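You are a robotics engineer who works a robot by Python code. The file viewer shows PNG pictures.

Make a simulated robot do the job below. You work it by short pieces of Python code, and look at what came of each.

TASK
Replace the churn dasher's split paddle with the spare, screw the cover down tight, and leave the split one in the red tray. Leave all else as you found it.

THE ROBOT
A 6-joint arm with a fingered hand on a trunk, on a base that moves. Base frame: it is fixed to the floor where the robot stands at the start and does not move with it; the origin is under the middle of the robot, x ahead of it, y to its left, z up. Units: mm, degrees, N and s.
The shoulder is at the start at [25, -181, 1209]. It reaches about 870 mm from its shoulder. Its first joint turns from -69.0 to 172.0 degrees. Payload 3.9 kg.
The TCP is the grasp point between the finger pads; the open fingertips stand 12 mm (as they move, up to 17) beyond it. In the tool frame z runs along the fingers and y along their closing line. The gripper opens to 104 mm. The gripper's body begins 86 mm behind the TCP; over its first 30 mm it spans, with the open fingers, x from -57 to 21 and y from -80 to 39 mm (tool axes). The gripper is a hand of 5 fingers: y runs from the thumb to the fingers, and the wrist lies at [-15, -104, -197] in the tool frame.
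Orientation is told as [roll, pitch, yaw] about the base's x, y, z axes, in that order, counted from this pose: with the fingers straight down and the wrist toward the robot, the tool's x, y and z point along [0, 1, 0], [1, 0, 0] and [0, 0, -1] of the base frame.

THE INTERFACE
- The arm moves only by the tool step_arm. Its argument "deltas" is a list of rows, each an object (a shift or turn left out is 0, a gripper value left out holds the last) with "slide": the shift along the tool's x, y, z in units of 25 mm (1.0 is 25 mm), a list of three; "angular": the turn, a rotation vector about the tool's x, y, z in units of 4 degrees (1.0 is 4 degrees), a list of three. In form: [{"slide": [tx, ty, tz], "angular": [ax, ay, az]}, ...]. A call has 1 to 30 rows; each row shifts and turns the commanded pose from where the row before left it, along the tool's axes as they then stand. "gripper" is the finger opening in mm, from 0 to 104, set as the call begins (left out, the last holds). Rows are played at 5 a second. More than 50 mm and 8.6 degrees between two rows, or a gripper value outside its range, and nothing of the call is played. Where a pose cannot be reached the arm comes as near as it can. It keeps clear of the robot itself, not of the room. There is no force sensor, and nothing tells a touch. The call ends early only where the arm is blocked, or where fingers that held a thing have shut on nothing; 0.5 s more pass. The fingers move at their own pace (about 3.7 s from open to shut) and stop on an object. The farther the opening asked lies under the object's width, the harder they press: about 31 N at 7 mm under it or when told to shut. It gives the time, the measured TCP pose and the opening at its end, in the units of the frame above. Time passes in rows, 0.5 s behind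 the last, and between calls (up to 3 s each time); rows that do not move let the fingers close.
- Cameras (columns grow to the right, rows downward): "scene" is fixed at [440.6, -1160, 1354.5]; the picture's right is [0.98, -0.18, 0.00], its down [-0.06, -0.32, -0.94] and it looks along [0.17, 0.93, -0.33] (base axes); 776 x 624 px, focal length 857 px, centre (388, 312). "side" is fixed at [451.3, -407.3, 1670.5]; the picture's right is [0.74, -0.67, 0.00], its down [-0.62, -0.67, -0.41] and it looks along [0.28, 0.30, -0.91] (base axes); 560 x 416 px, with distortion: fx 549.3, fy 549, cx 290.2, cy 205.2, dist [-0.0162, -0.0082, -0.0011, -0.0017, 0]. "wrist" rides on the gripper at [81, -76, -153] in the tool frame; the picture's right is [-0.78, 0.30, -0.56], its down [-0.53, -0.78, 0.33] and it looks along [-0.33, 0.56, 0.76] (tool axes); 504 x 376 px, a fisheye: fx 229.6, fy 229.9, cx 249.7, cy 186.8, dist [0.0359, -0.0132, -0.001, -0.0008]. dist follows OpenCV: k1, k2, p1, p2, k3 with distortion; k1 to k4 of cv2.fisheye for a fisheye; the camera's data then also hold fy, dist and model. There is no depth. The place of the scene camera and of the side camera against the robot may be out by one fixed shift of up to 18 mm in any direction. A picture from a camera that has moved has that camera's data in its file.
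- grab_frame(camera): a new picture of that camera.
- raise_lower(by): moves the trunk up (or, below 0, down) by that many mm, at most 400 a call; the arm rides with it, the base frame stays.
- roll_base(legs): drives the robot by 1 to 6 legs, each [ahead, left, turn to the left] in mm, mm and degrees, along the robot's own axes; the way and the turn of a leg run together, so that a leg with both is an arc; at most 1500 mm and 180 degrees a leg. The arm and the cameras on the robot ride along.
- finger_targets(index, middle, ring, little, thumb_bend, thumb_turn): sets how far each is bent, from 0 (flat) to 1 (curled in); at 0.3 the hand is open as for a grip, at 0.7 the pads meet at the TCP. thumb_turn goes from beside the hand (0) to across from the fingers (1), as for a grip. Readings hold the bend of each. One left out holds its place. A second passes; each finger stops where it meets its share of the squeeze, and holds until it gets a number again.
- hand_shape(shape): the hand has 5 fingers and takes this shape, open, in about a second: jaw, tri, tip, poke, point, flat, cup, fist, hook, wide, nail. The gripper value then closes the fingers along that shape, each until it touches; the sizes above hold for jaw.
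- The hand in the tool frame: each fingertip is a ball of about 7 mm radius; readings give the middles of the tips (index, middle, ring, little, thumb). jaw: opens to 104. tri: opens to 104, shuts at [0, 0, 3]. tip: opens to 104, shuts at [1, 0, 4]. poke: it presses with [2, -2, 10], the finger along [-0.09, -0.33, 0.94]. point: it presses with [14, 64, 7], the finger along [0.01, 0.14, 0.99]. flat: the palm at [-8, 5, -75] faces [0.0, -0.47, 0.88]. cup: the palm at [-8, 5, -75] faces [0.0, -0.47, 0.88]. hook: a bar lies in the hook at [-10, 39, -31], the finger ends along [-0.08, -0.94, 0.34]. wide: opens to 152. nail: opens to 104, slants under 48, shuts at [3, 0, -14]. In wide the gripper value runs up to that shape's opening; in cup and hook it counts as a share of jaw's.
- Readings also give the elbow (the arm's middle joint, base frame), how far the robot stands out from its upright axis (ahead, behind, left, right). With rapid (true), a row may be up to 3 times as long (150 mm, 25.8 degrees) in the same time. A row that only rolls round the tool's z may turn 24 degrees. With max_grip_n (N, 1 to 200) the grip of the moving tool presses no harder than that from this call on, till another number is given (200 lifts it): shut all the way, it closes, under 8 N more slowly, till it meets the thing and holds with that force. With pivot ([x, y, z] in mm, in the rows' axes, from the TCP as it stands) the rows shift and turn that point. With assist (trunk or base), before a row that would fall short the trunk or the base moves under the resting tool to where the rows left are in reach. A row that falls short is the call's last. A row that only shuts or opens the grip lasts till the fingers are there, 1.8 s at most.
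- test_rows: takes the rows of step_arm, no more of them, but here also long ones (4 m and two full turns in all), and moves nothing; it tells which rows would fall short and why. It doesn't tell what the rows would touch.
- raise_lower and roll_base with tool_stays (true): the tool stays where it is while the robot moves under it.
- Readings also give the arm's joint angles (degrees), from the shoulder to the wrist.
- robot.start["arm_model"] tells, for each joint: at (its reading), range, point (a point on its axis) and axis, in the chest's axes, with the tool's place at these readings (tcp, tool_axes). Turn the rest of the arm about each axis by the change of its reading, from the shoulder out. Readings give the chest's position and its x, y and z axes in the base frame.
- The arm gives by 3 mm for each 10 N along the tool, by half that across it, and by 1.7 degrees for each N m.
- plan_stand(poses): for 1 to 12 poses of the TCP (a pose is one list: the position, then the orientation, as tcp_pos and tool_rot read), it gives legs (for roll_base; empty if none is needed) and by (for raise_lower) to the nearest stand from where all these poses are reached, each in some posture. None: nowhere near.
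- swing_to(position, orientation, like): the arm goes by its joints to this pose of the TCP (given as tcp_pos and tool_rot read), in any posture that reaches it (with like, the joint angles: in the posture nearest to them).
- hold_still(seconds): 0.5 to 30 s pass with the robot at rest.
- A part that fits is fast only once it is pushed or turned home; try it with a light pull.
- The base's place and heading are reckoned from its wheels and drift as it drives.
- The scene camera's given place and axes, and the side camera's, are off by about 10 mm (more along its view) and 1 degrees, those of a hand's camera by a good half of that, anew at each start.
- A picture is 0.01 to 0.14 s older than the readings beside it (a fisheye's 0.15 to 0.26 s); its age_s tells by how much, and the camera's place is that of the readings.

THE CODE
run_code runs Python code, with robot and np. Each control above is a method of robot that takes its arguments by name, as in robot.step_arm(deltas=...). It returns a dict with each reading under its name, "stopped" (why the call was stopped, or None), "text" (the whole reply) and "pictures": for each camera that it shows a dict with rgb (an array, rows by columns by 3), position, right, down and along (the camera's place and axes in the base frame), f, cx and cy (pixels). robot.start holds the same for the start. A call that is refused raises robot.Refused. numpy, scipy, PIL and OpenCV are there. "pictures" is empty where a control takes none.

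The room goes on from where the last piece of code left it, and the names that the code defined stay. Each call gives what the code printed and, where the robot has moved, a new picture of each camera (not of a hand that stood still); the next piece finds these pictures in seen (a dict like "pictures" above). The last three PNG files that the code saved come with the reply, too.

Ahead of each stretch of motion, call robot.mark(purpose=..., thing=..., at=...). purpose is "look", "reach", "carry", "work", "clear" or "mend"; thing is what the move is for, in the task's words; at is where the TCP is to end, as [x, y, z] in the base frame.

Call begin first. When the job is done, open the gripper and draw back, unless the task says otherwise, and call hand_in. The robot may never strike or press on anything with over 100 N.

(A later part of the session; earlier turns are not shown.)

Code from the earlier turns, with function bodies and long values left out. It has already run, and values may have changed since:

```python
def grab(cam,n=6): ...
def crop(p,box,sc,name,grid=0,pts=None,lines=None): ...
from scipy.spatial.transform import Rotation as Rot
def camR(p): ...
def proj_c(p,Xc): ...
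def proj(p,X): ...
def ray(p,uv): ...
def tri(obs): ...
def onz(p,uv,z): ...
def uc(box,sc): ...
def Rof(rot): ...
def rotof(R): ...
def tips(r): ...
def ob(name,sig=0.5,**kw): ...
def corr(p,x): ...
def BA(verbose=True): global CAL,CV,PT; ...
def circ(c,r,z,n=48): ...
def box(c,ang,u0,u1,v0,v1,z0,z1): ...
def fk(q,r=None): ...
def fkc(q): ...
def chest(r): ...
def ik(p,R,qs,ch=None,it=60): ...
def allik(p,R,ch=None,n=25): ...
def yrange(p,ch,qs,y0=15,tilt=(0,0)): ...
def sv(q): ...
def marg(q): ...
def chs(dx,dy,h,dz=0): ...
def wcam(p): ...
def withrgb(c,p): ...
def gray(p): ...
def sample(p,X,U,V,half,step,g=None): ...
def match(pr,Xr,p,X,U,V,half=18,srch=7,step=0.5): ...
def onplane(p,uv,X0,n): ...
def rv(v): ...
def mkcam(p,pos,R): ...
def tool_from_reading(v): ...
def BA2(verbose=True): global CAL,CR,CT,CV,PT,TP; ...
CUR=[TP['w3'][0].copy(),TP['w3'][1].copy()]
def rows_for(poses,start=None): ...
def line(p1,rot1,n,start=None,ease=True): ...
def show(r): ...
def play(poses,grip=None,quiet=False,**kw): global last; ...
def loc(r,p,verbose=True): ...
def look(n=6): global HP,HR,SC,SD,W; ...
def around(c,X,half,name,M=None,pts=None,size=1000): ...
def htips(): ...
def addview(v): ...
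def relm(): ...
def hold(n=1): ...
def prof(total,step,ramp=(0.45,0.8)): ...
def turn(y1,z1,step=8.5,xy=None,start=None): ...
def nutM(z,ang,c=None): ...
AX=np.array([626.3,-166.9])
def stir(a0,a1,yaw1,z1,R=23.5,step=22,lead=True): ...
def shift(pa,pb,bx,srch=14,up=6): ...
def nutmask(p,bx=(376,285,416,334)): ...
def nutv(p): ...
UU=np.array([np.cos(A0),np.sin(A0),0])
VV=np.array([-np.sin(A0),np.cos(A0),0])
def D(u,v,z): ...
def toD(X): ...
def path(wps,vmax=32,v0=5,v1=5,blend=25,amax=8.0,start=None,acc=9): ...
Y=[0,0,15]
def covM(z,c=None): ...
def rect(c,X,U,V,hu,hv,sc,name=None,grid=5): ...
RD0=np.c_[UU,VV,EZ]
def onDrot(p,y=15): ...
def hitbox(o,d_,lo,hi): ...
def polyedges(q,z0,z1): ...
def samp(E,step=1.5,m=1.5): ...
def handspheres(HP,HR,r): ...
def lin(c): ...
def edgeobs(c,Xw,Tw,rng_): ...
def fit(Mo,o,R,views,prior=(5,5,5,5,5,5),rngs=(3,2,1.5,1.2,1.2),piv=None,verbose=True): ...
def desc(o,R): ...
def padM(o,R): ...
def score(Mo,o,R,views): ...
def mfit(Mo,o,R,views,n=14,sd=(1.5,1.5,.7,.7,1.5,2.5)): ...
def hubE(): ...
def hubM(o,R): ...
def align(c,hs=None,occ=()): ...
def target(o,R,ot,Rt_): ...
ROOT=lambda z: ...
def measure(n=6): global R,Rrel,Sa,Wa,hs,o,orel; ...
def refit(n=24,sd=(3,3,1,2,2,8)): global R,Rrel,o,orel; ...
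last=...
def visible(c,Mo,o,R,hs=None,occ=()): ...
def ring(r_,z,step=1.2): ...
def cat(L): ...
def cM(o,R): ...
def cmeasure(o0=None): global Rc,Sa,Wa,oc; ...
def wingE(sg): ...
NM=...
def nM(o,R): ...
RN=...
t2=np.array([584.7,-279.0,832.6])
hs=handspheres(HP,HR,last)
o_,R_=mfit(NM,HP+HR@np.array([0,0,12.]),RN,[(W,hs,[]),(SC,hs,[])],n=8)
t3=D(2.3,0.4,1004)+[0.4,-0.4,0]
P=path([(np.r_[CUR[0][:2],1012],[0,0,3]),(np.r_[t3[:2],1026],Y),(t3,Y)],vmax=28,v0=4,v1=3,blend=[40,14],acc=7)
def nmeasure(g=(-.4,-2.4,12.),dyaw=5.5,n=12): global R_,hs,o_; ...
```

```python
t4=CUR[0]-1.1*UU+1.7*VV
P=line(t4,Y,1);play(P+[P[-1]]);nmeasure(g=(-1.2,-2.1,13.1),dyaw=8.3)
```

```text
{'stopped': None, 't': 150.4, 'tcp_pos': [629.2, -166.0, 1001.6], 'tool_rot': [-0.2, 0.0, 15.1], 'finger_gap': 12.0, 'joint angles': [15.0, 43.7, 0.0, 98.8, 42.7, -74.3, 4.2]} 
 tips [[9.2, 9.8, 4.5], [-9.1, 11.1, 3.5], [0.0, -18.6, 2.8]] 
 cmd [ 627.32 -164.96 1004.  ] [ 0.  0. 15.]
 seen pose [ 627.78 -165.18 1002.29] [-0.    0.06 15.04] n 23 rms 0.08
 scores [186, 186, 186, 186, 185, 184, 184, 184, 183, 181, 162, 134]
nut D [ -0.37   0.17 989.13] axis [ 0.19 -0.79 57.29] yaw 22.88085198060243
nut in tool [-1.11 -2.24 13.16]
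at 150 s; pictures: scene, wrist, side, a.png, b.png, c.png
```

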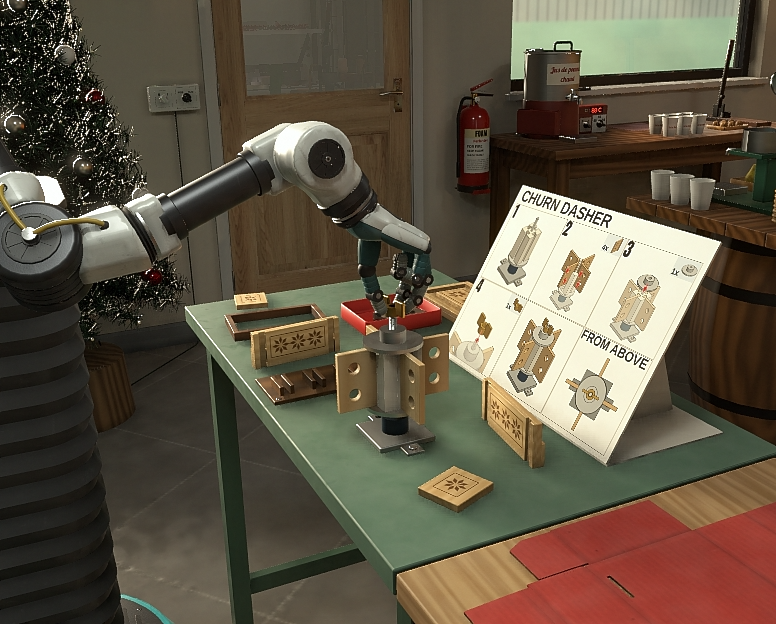

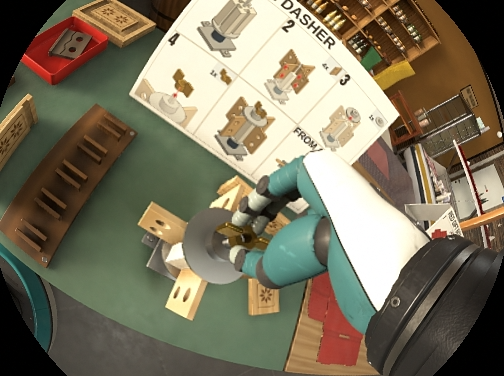

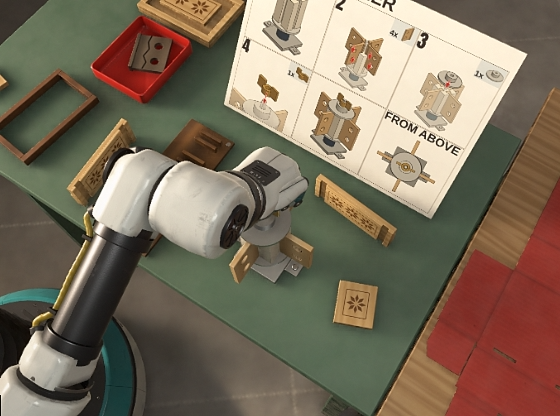

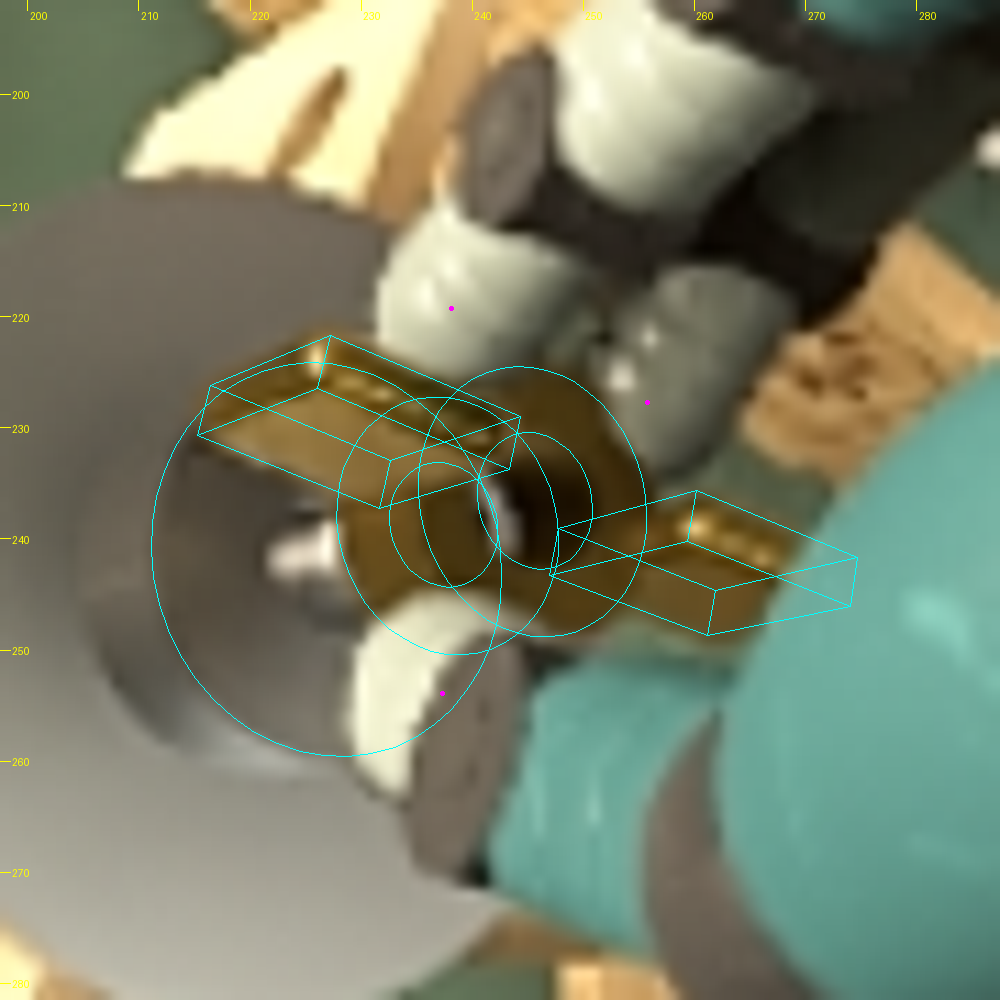

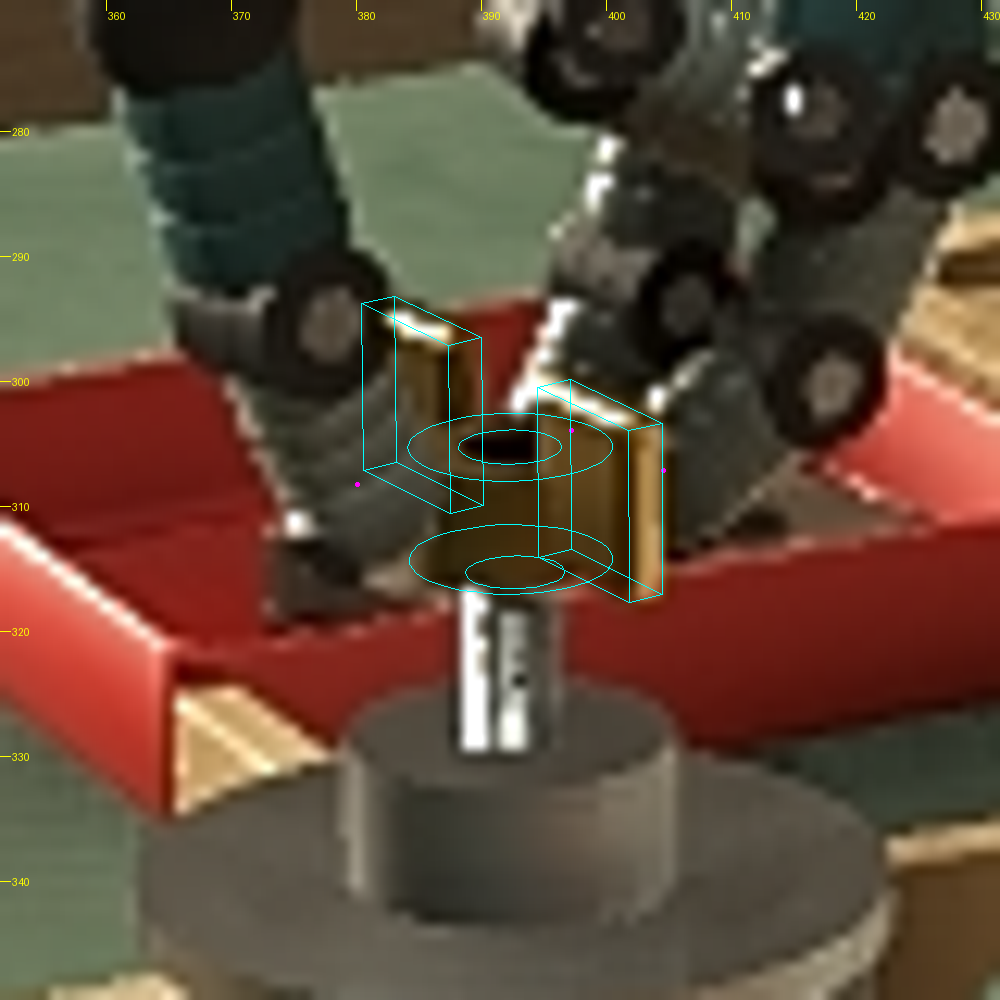

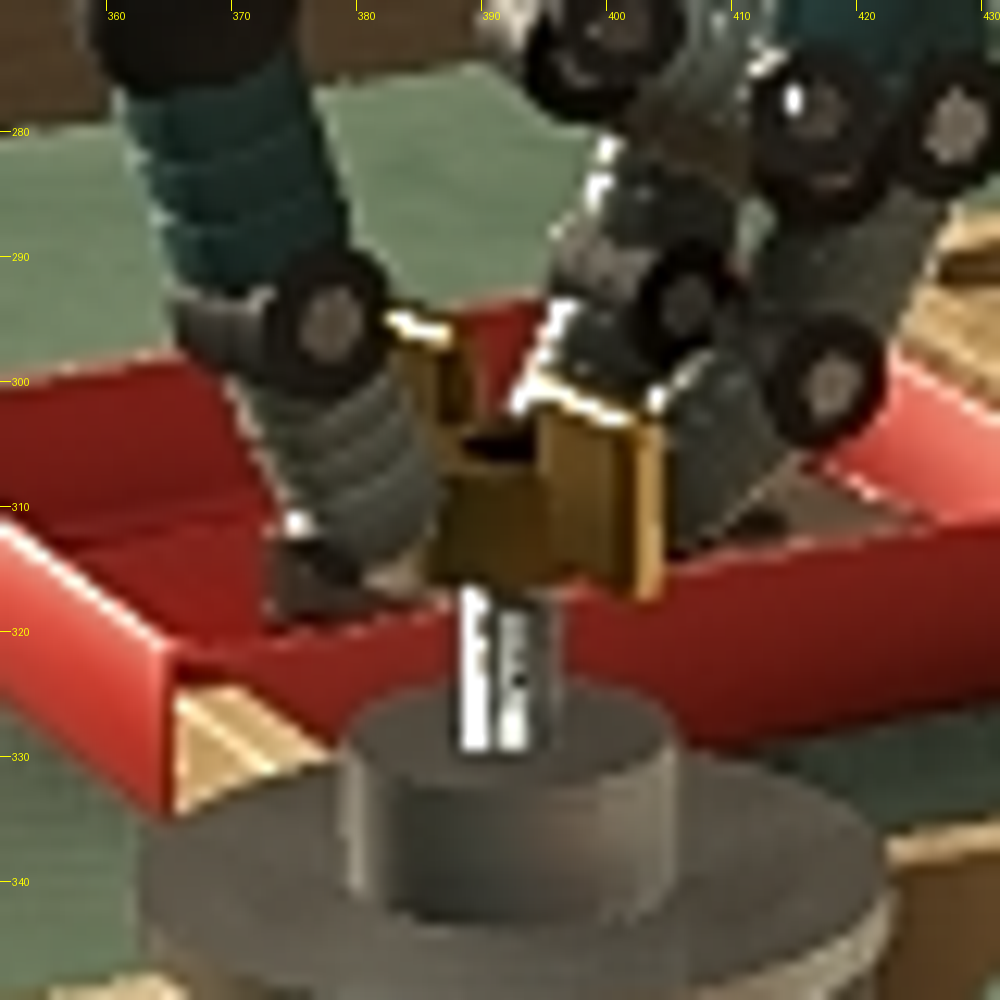

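```python
t4=CUR[0]+0.25*UU+[0,0,-7]
P=line(t4,Y,3);play(P+[P[-1]]);nmeasure(g=(-1.2,-2.1,13.1),dyaw=8.3)
```

```text
{'stopped': None, 't': 151.7, 'tcp_pos': [628.0, -166.6, 995.1], 'tool_rot': [-0.2, 0.0, 15.1], 'finger_gap': 12.0, 'joint angles': [14.5, 43.2, 0.0, 98.3, 42.3, -73.5, 3.8]} 
 tips [[9.2, 9.8, 4.5], [-9.1, 11.1, 3.5], [0.0, -18.6, 2.8]] 
 cmd [ 627.56 -164.9   997.  ] [ 0.  0. 15.]
 seen pose [ 627.16 -165.25  995.33] [ 0.02  0.1  15.03] n 22 rms 0.08
 scores [178, 177, 176, 175, 175, 174, 172, 168, 167, 159, 157, 109]
nut D [ -0.5   -0.02 981.72] axis [-0.77  0.24 57.29] yaw 22.998265371925932
nut in tool [-1.39 -1.72 13.61]
at 152 s; pictures: scene, wrist, side, a.png, b.png, c.png
```

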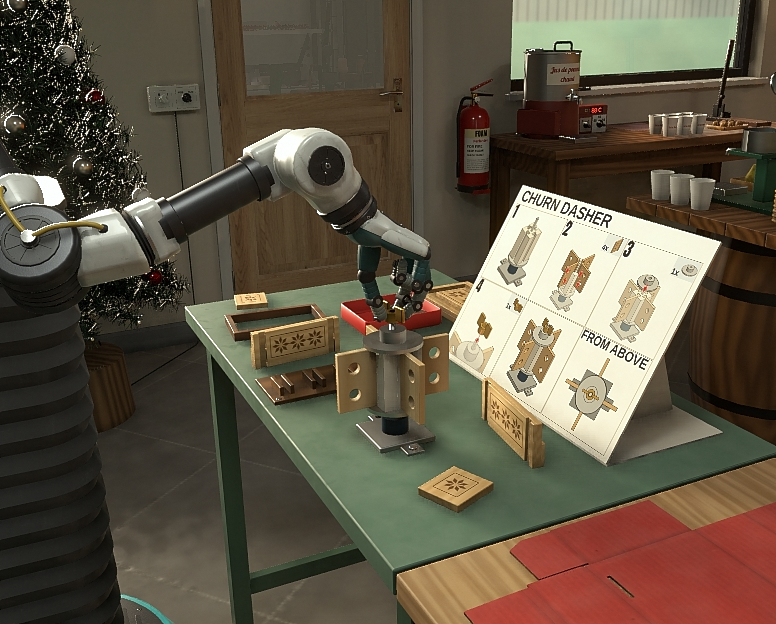

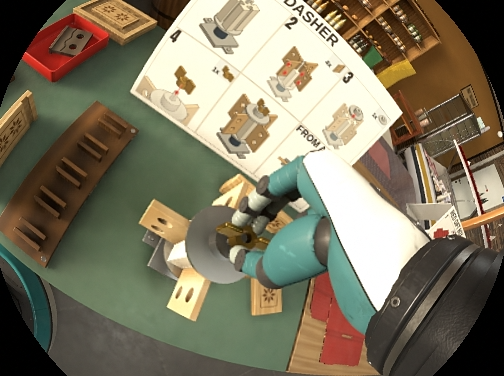

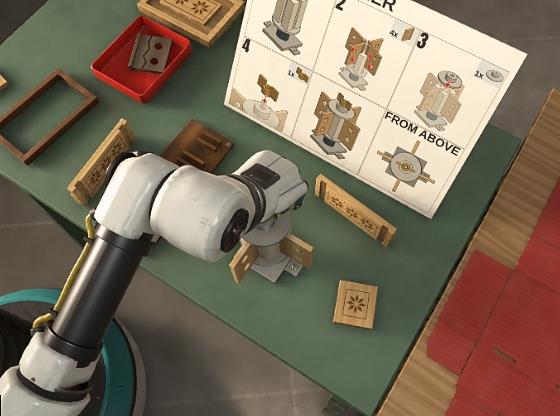

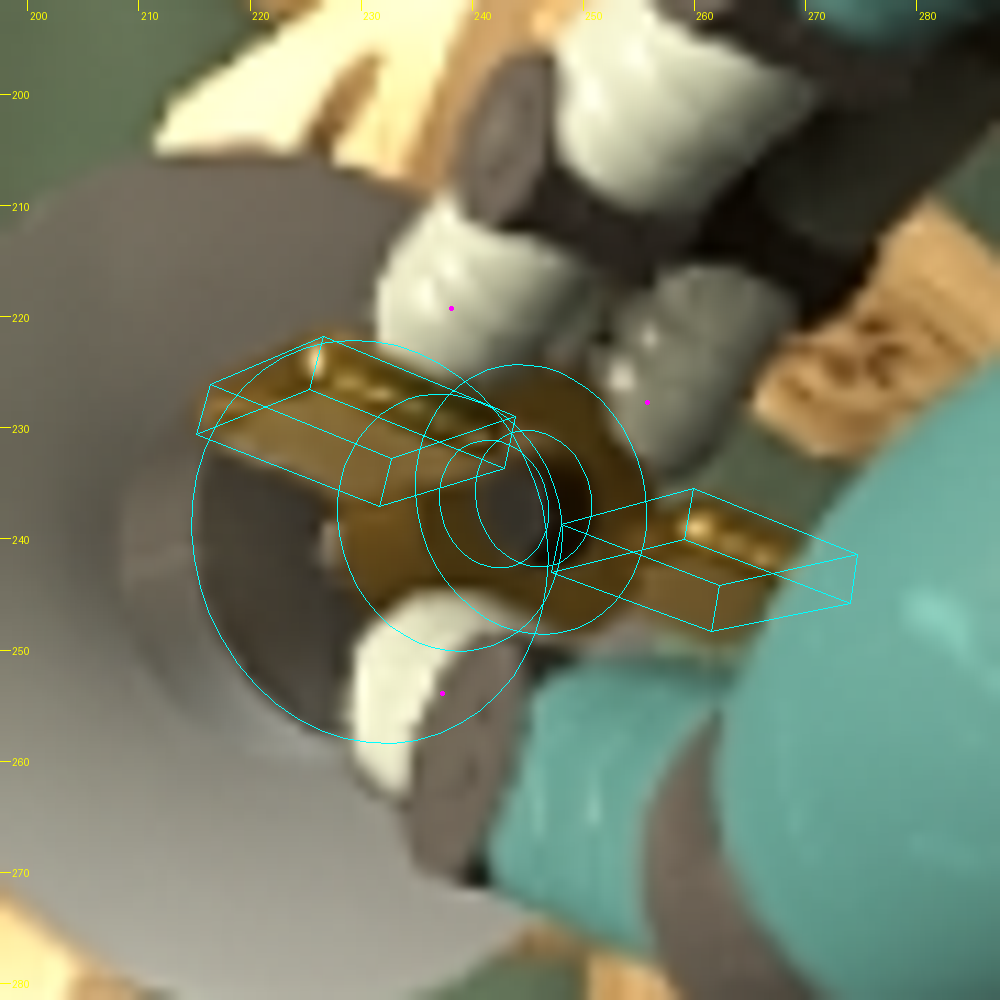

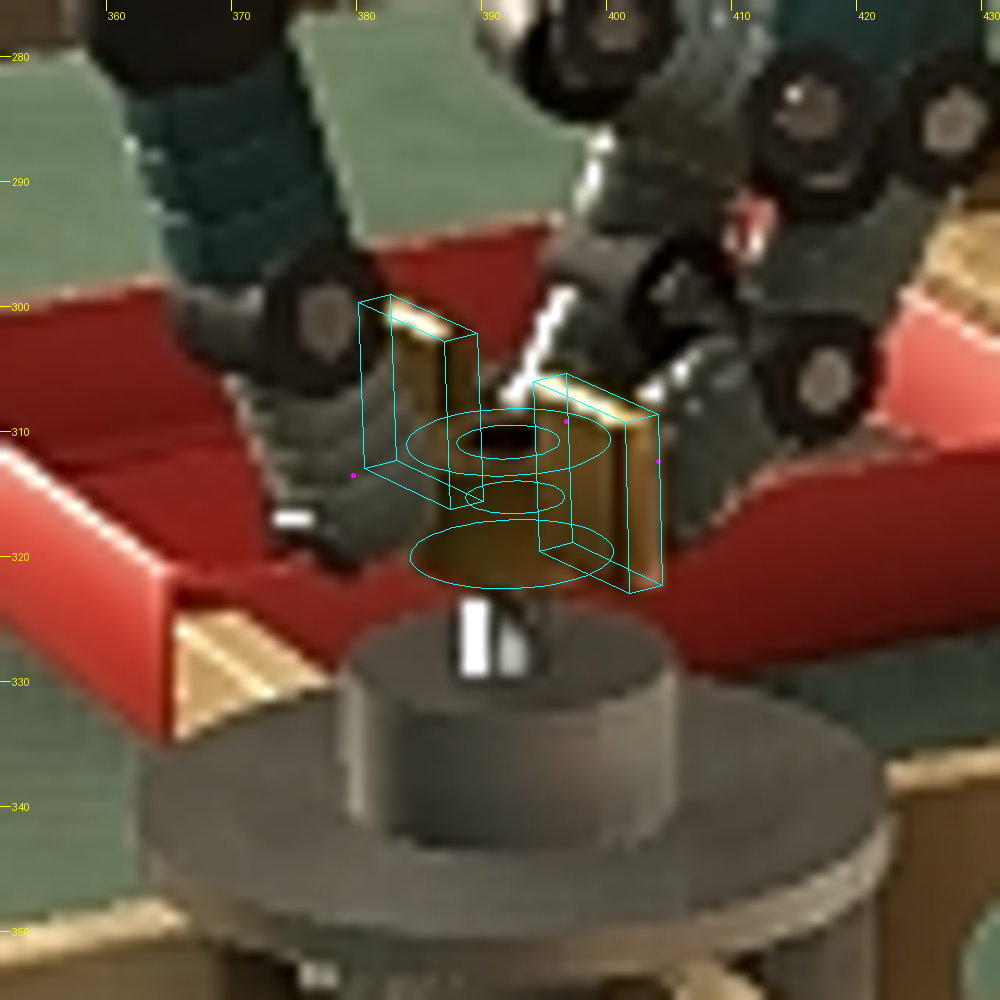

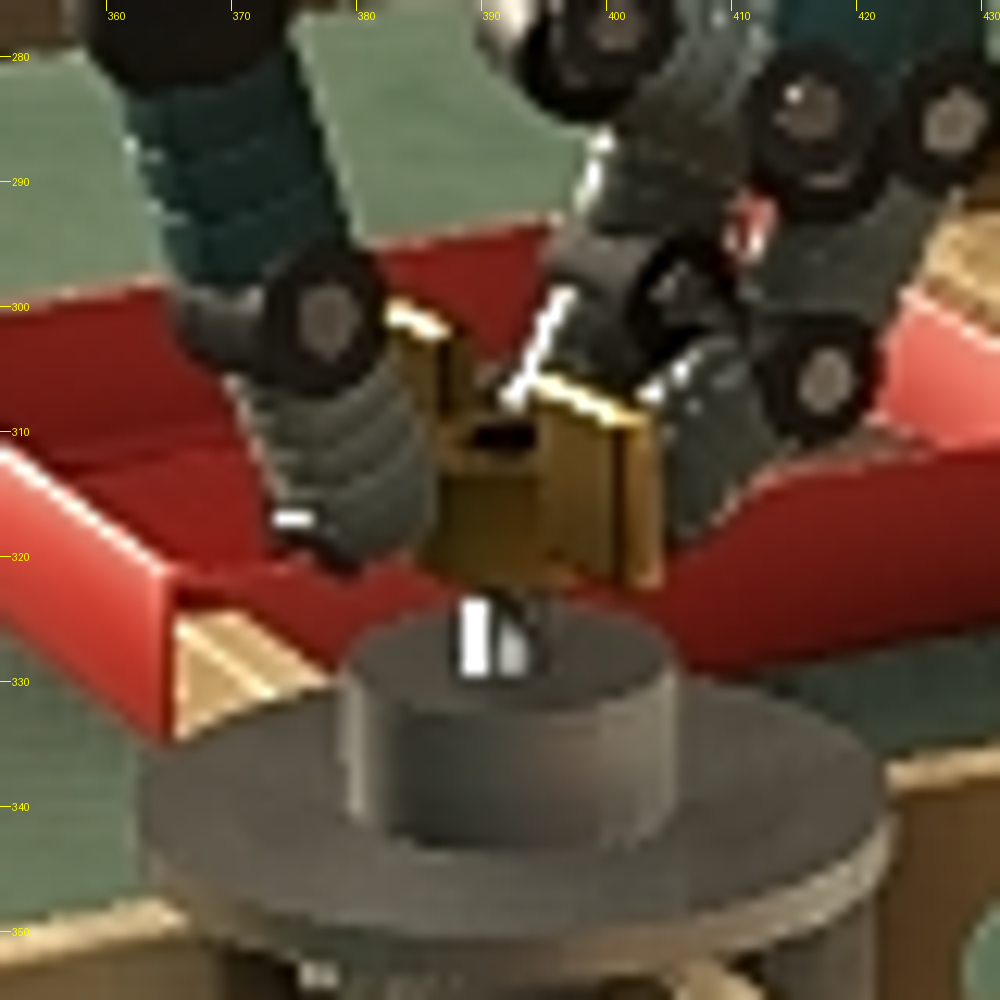

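```python
t4=CUR[0]+0.3*UU+[0,0,-7.3]
P=line(t4,Y,3);play(P+[P[-1]]);nmeasure(g=(-1.2,-2.1,12.9),dyaw=8.3)
```

```text
{'stopped': None, 't': 152.7, 'tcp_pos': [626.9, -165.6, 989.1], 'tool_rot': [-0.2, -0.1, 15.1], 'finger_gap': 11.7, 'joint angles': [14.3, 42.6, 0.0, 97.8, 41.7, -72.9, 3.3]} 
 tips [[9.2, 9.8, 4.5], [-8.9, 12.6, 4.0], [-1.5, -17.6, 2.6]] 
 cmd [ 627.85 -164.82  989.7 ] [ 0.  0. 15.]
 seen pose [ 627.79 -164.96  989.31] [-0.04  0.09 15.03] n 22 rms 0.08
 scores [152, 152, 152, 148, 136, 136, 136, 134, 131, 129, 124, 108]
nut D [ -0.39   0.15 975.7 ] axis [ 1.87 -1.42 57.25] yaw 23.55218125961613
nut in tool [-1.32 -2.32 13.61]
at 153 s; pictures: scene, wrist, side, a.png, b.png, c.png
```

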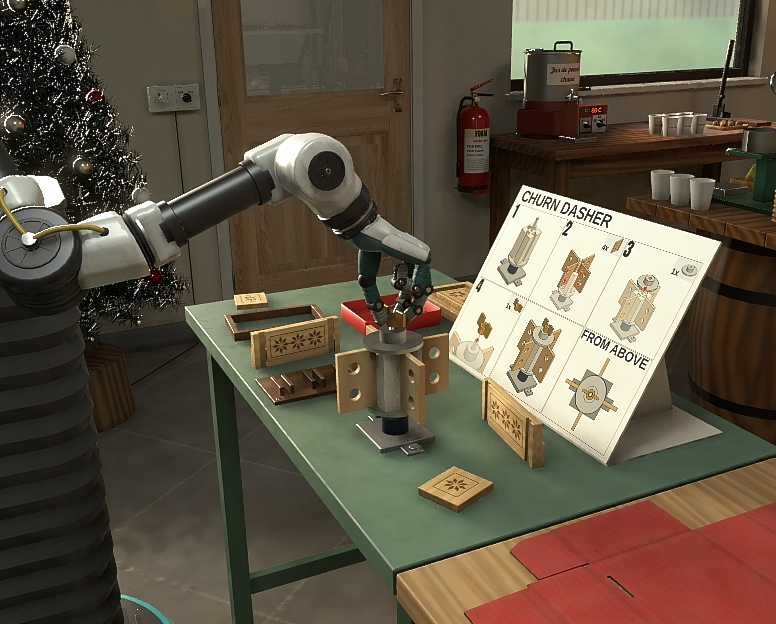

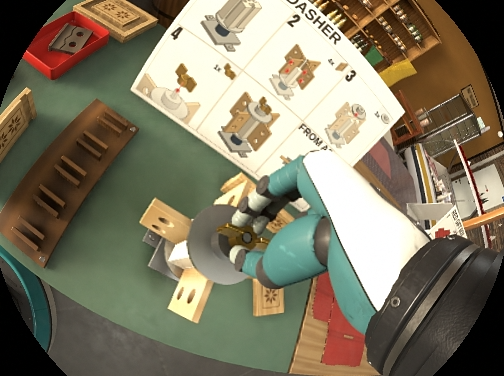

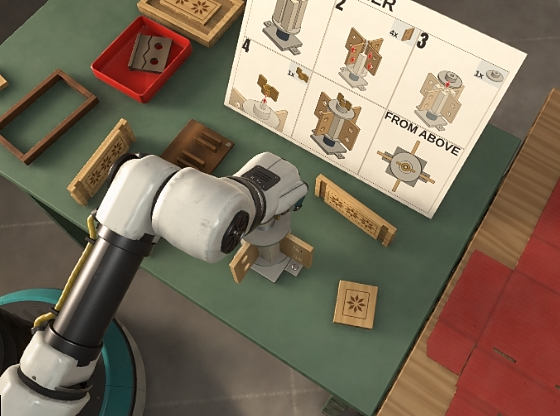

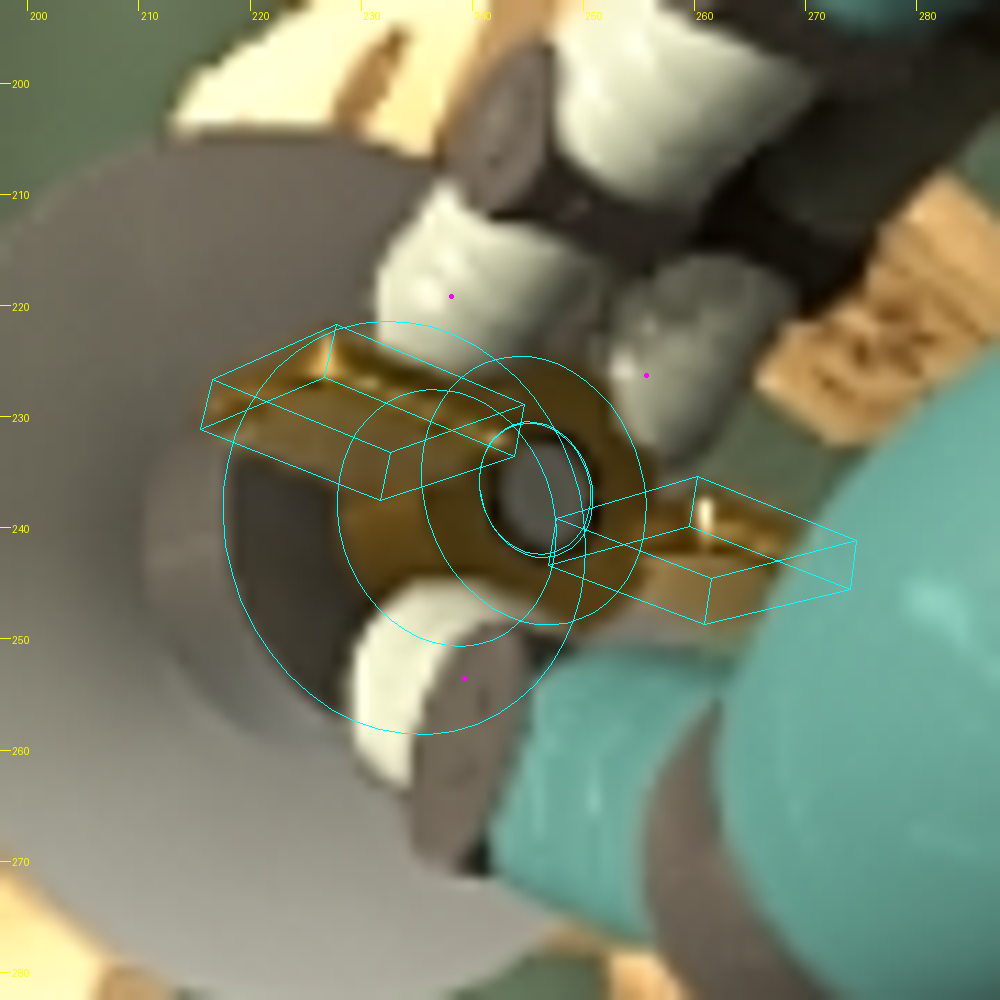

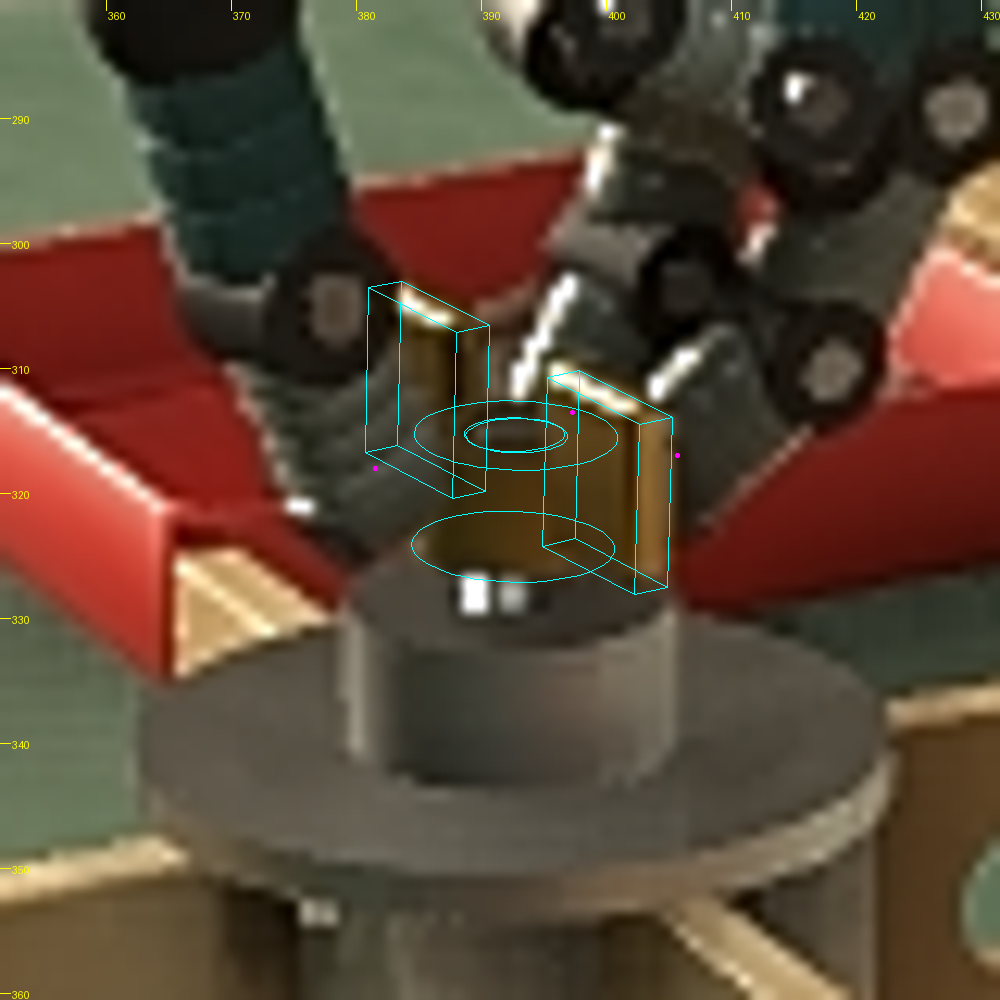

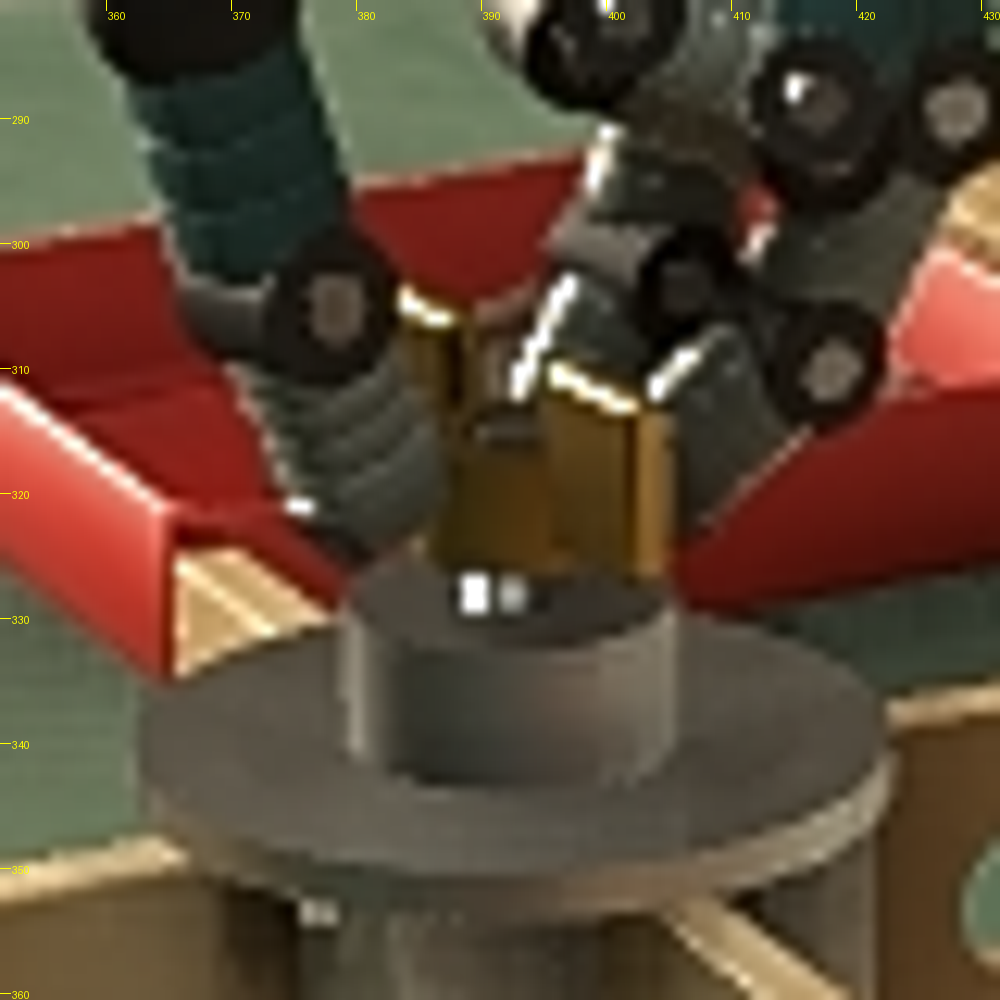

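```python
gN=np.array([-1.2,-2.1,0]);pc=CUR[0]+CUR[1]@gN;print(pc,toD(pc))
def pturn(y1,dz,g,step=8.5,pc=None):
    p0=CUR[0]+CUR[1]@g;y0=rotof(CUR[1])[2];out=[]
    p1=p0 if pc is None else np.r_[pc,p0[2]]
    for a in prof(y1-y0,step):
        Rn=Rof([0,0,y0+(y1-y0)*a]);out.append((p0+(p1-p0)*a+[0,0,dz*a]-Rn@g,Rn))
    return out
P=pturn(-75,-0.7,gN)
print(robot.test_rows(deltas=rows_for(P))['text'])
robot.mark(purpose='work',thing='wing nut of the cover',at=P[-1][0].round(1).tolist())
play(P+[P[-1]]);nmeasure(g=(-1.2,-2.1,13.2),dyaw=8.3)
```

```text
[ 626.13 -166.52  989.7 ] [ -0.07   0.41 989.7 ]
every row is in reach
fingertips at the last pose, as now bent (base frame): [[638.0, -176.0, 984.0], [622.0, -182.0, 984.0], [602.0, -171.0, 1054.0], [590.0, -172.0, 1059.0], [621.0, -151.0, 985.0]]
{'stopped': None, 't': 155.6, 'tcp_pos': [628.2, -168.0, 988.1], 'tool_rot': [0.1, -0.3, -74.8], 'finger_gap': 13.9, 'joint angles': [31.6, 15.1, 0.0, 78.0, -24.6, -102.2, 73.4]} 
 tips [[8.4, 9.6, 3.7], [-9.0, 13.4, 3.8], [-1.0, -16.6, 2.1]] 
 cmd [ 627.83 -168.24  989.  ] [  0.   0. -75.]
 seen pose [ 629.21 -166.85  988.58] [  0.17  -0.28 -73.62] n 4 rms 0.08
 scores [125, 123, 123, 121, 116, 116, 115, 113, 110, 97, 95, 93]
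nut D [  0.48   0.56 975.58] axis [-0.56  0.18 57.3 ] yaw -60.042578463358595
nut in tool [-2.35 -1.38 12.99]
at 156 s; pictures: scene, wrist, side, a.png, b.png, c.png
```

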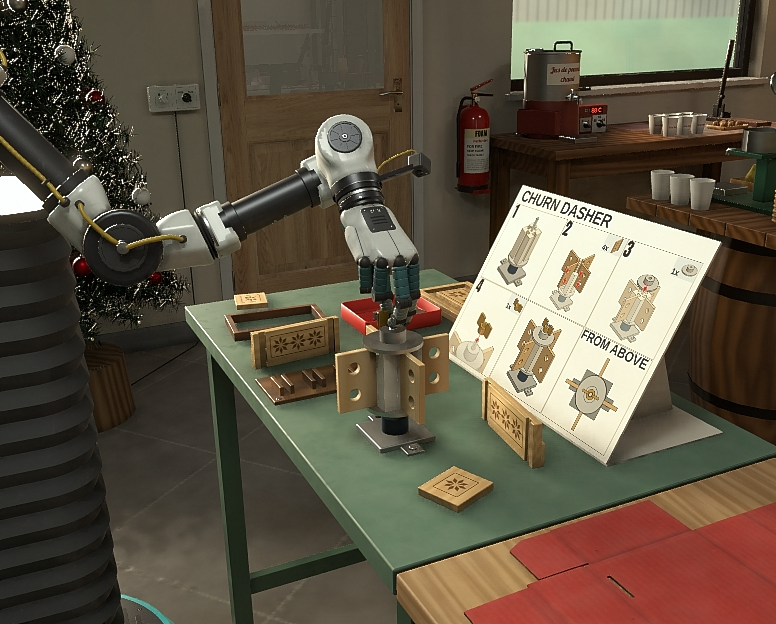

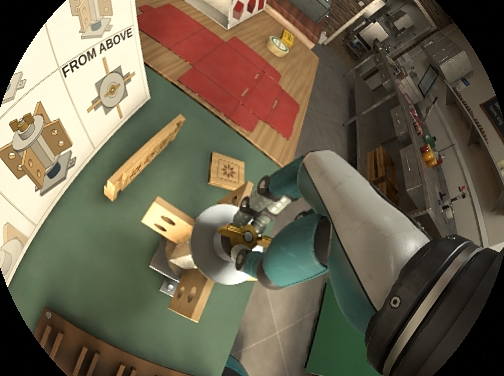

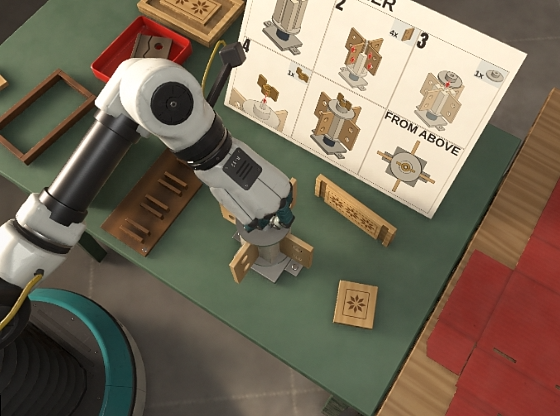

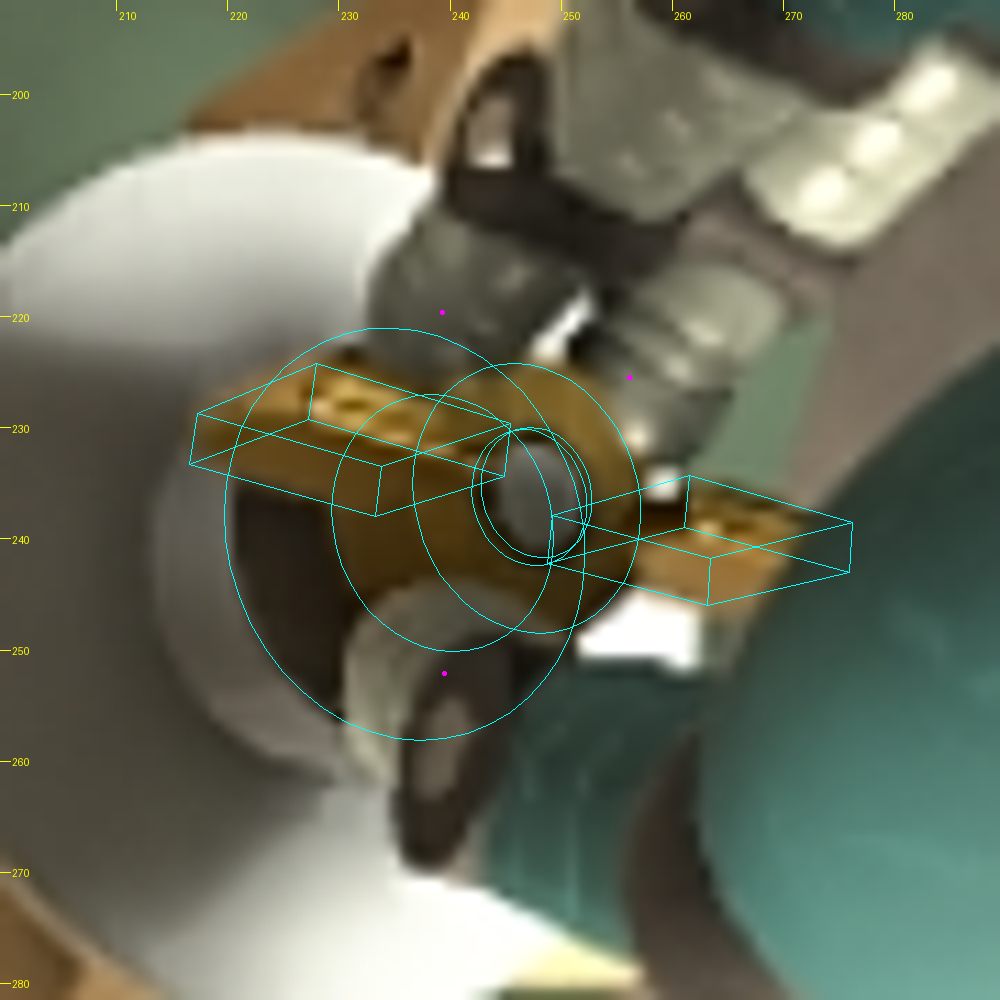

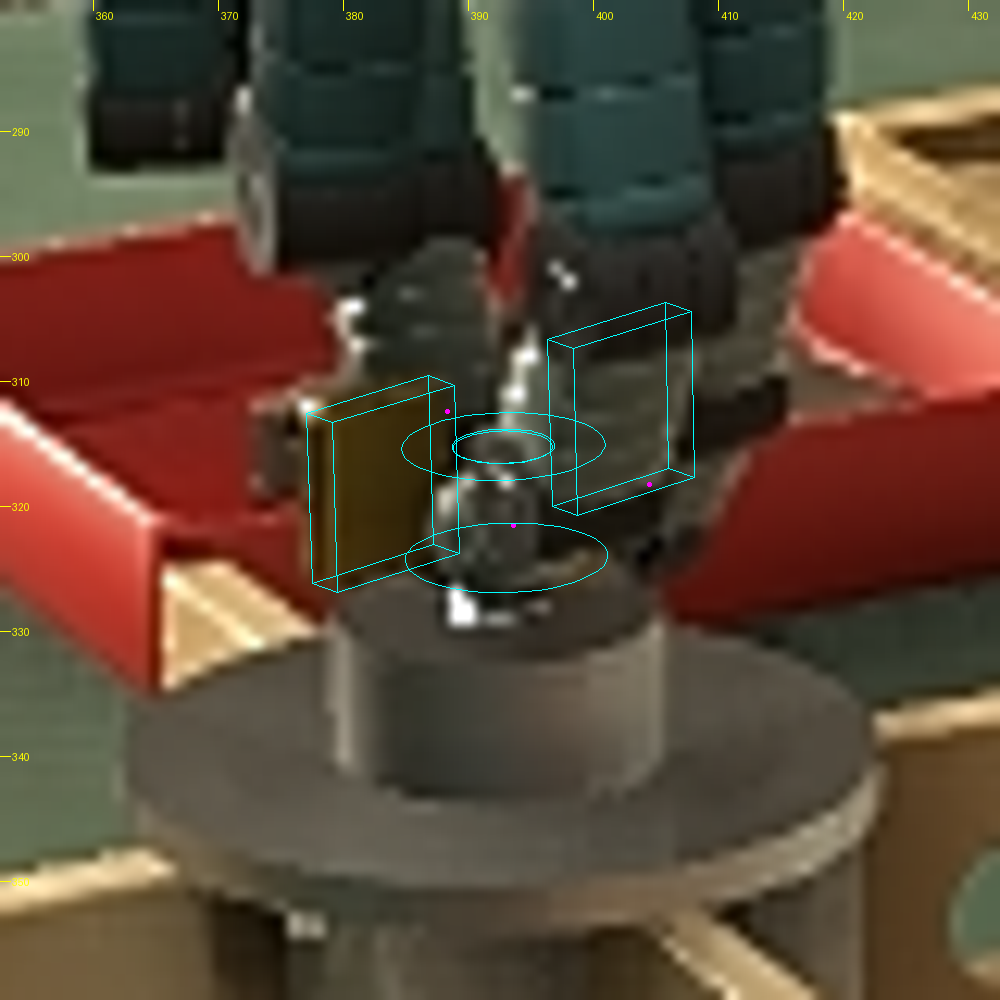

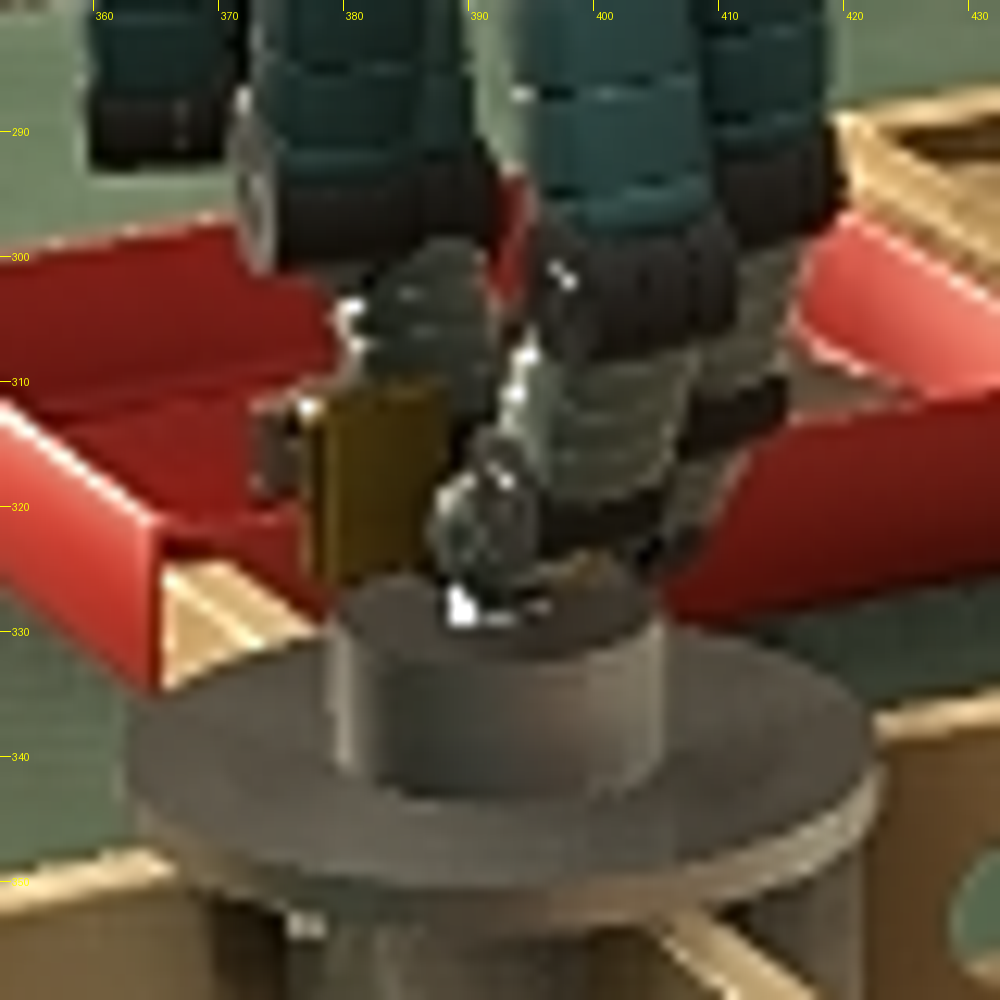

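```python
P=stir(95,-483,0,988.3,step=23)
print(len(P));t=robot.test_rows(deltas=rows_for(P));print(t['text'])
assert 'every row is in reach' in t['text'] and len(P)<=30
robot.mark(purpose='work',thing='wing nut of the cover',at=P[-1][0].round(1).tolist())
play(hold(),grip=72,max_grip_n=25)
print(last['finger_gap'])
if last['finger_gap']<62: play(hold(),quiet=True)
play(P)
def nfree(z,yaw,n=10):
    global o_,R_,hs
    look();hs=handspheres(HP,HR,last)
    o_,R_=mfit(NM,D(0,0,z),rv([0,0,yaw-15])@RD0,[(W,hs,[]),(SC,hs,[])],n=n,sd=(.4,.4,.9,.4,.4,6))
    print('nut D',toD(o_),'axis',RD0.T@R_[:,2]*57.3,'yaw',np.degrees(np.arctan2(*(R_@RD0.T@UU)[[1,0]])))
    th=htips()[2];print('thumb r,ang,z',np.linalg.norm(th[:2]-AX),np.degrees(np.arctan2(*(th[:2]-AX)[::-1])),th[2])
    around(W,o_+[0,0,8],45,'a.png',M=nM(o_,R_)+[circ(AX,5,987.7),circ(AX,17,969.3)],pts=htips());around(SC,D(0,0,980),35,'b.png',pts=htips(),M=nM(o_,R_)+[circ(AX,5,987.7)]);around(SC,D(0,0,980),35,'c.png')
nfree(973.5,-60)
```

```text
29
every row is in reach
fingertips at the last pose, as now bent (base frame): [[667.0, -179.0, 984.0], [670.0, -196.0, 984.0], [653.0, -211.0, 1054.0], [651.0, -223.0, 1059.0], [640.0, -188.0, 986.0]]
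{'stopped': None, 't': 157.1, 'tcp_pos': [628.8, -168.0, 988.2], 'tool_rot': [-0.1, -0.2, -74.8], 'finger_gap': 74.5, 'joint angles': [31.6, 15.0, 0.0, 77.9, -24.6, -102.3, 73.5]} 
 tips [[8.2, 42.8, 3.9], [-9.2, 42.2, 3.9], [-0.3, -43.7, 2.2]] 
 cmd [ 627.83 -168.24  989.  ] [  0.   0. -75.]
74.5
{'stopped': None, 't': 163.5, 'tcp_pos': [658.7, -185.7, 987.5], 'tool_rot': [-0.3, 0.1, 0.2], 'finger_gap': 71.1, 'joint angles': [20.7, 36.7, 0.0, 89.8, 28.3, -74.3, 12.0]} 
 tips [[8.2, 42.8, 3.9], [-9.2, 42.2, 3.9], [-2.4, -43.9, 2.5]] 
 cmd [ 657.8  -186.51  988.3 ] [0. 0. 0.]
 seen pose [ 658.3  -185.79  987.06] [-0.35  0.07  0.23] n 19 rms 0.08
 scores [215, 215, 215, 214, 214, 212, 212, 211, 210, 208]
nut D [  0.46  -0.16 973.48] axis [-0.05 -0.01 57.3 ] yaw -56.25367194905786
thumb r,ang,z 24.552261663009915 -118.9841741165797 984.6276856014985
at 164 s; pictures: scene, wrist, side, a.png, b.png, c.png
```

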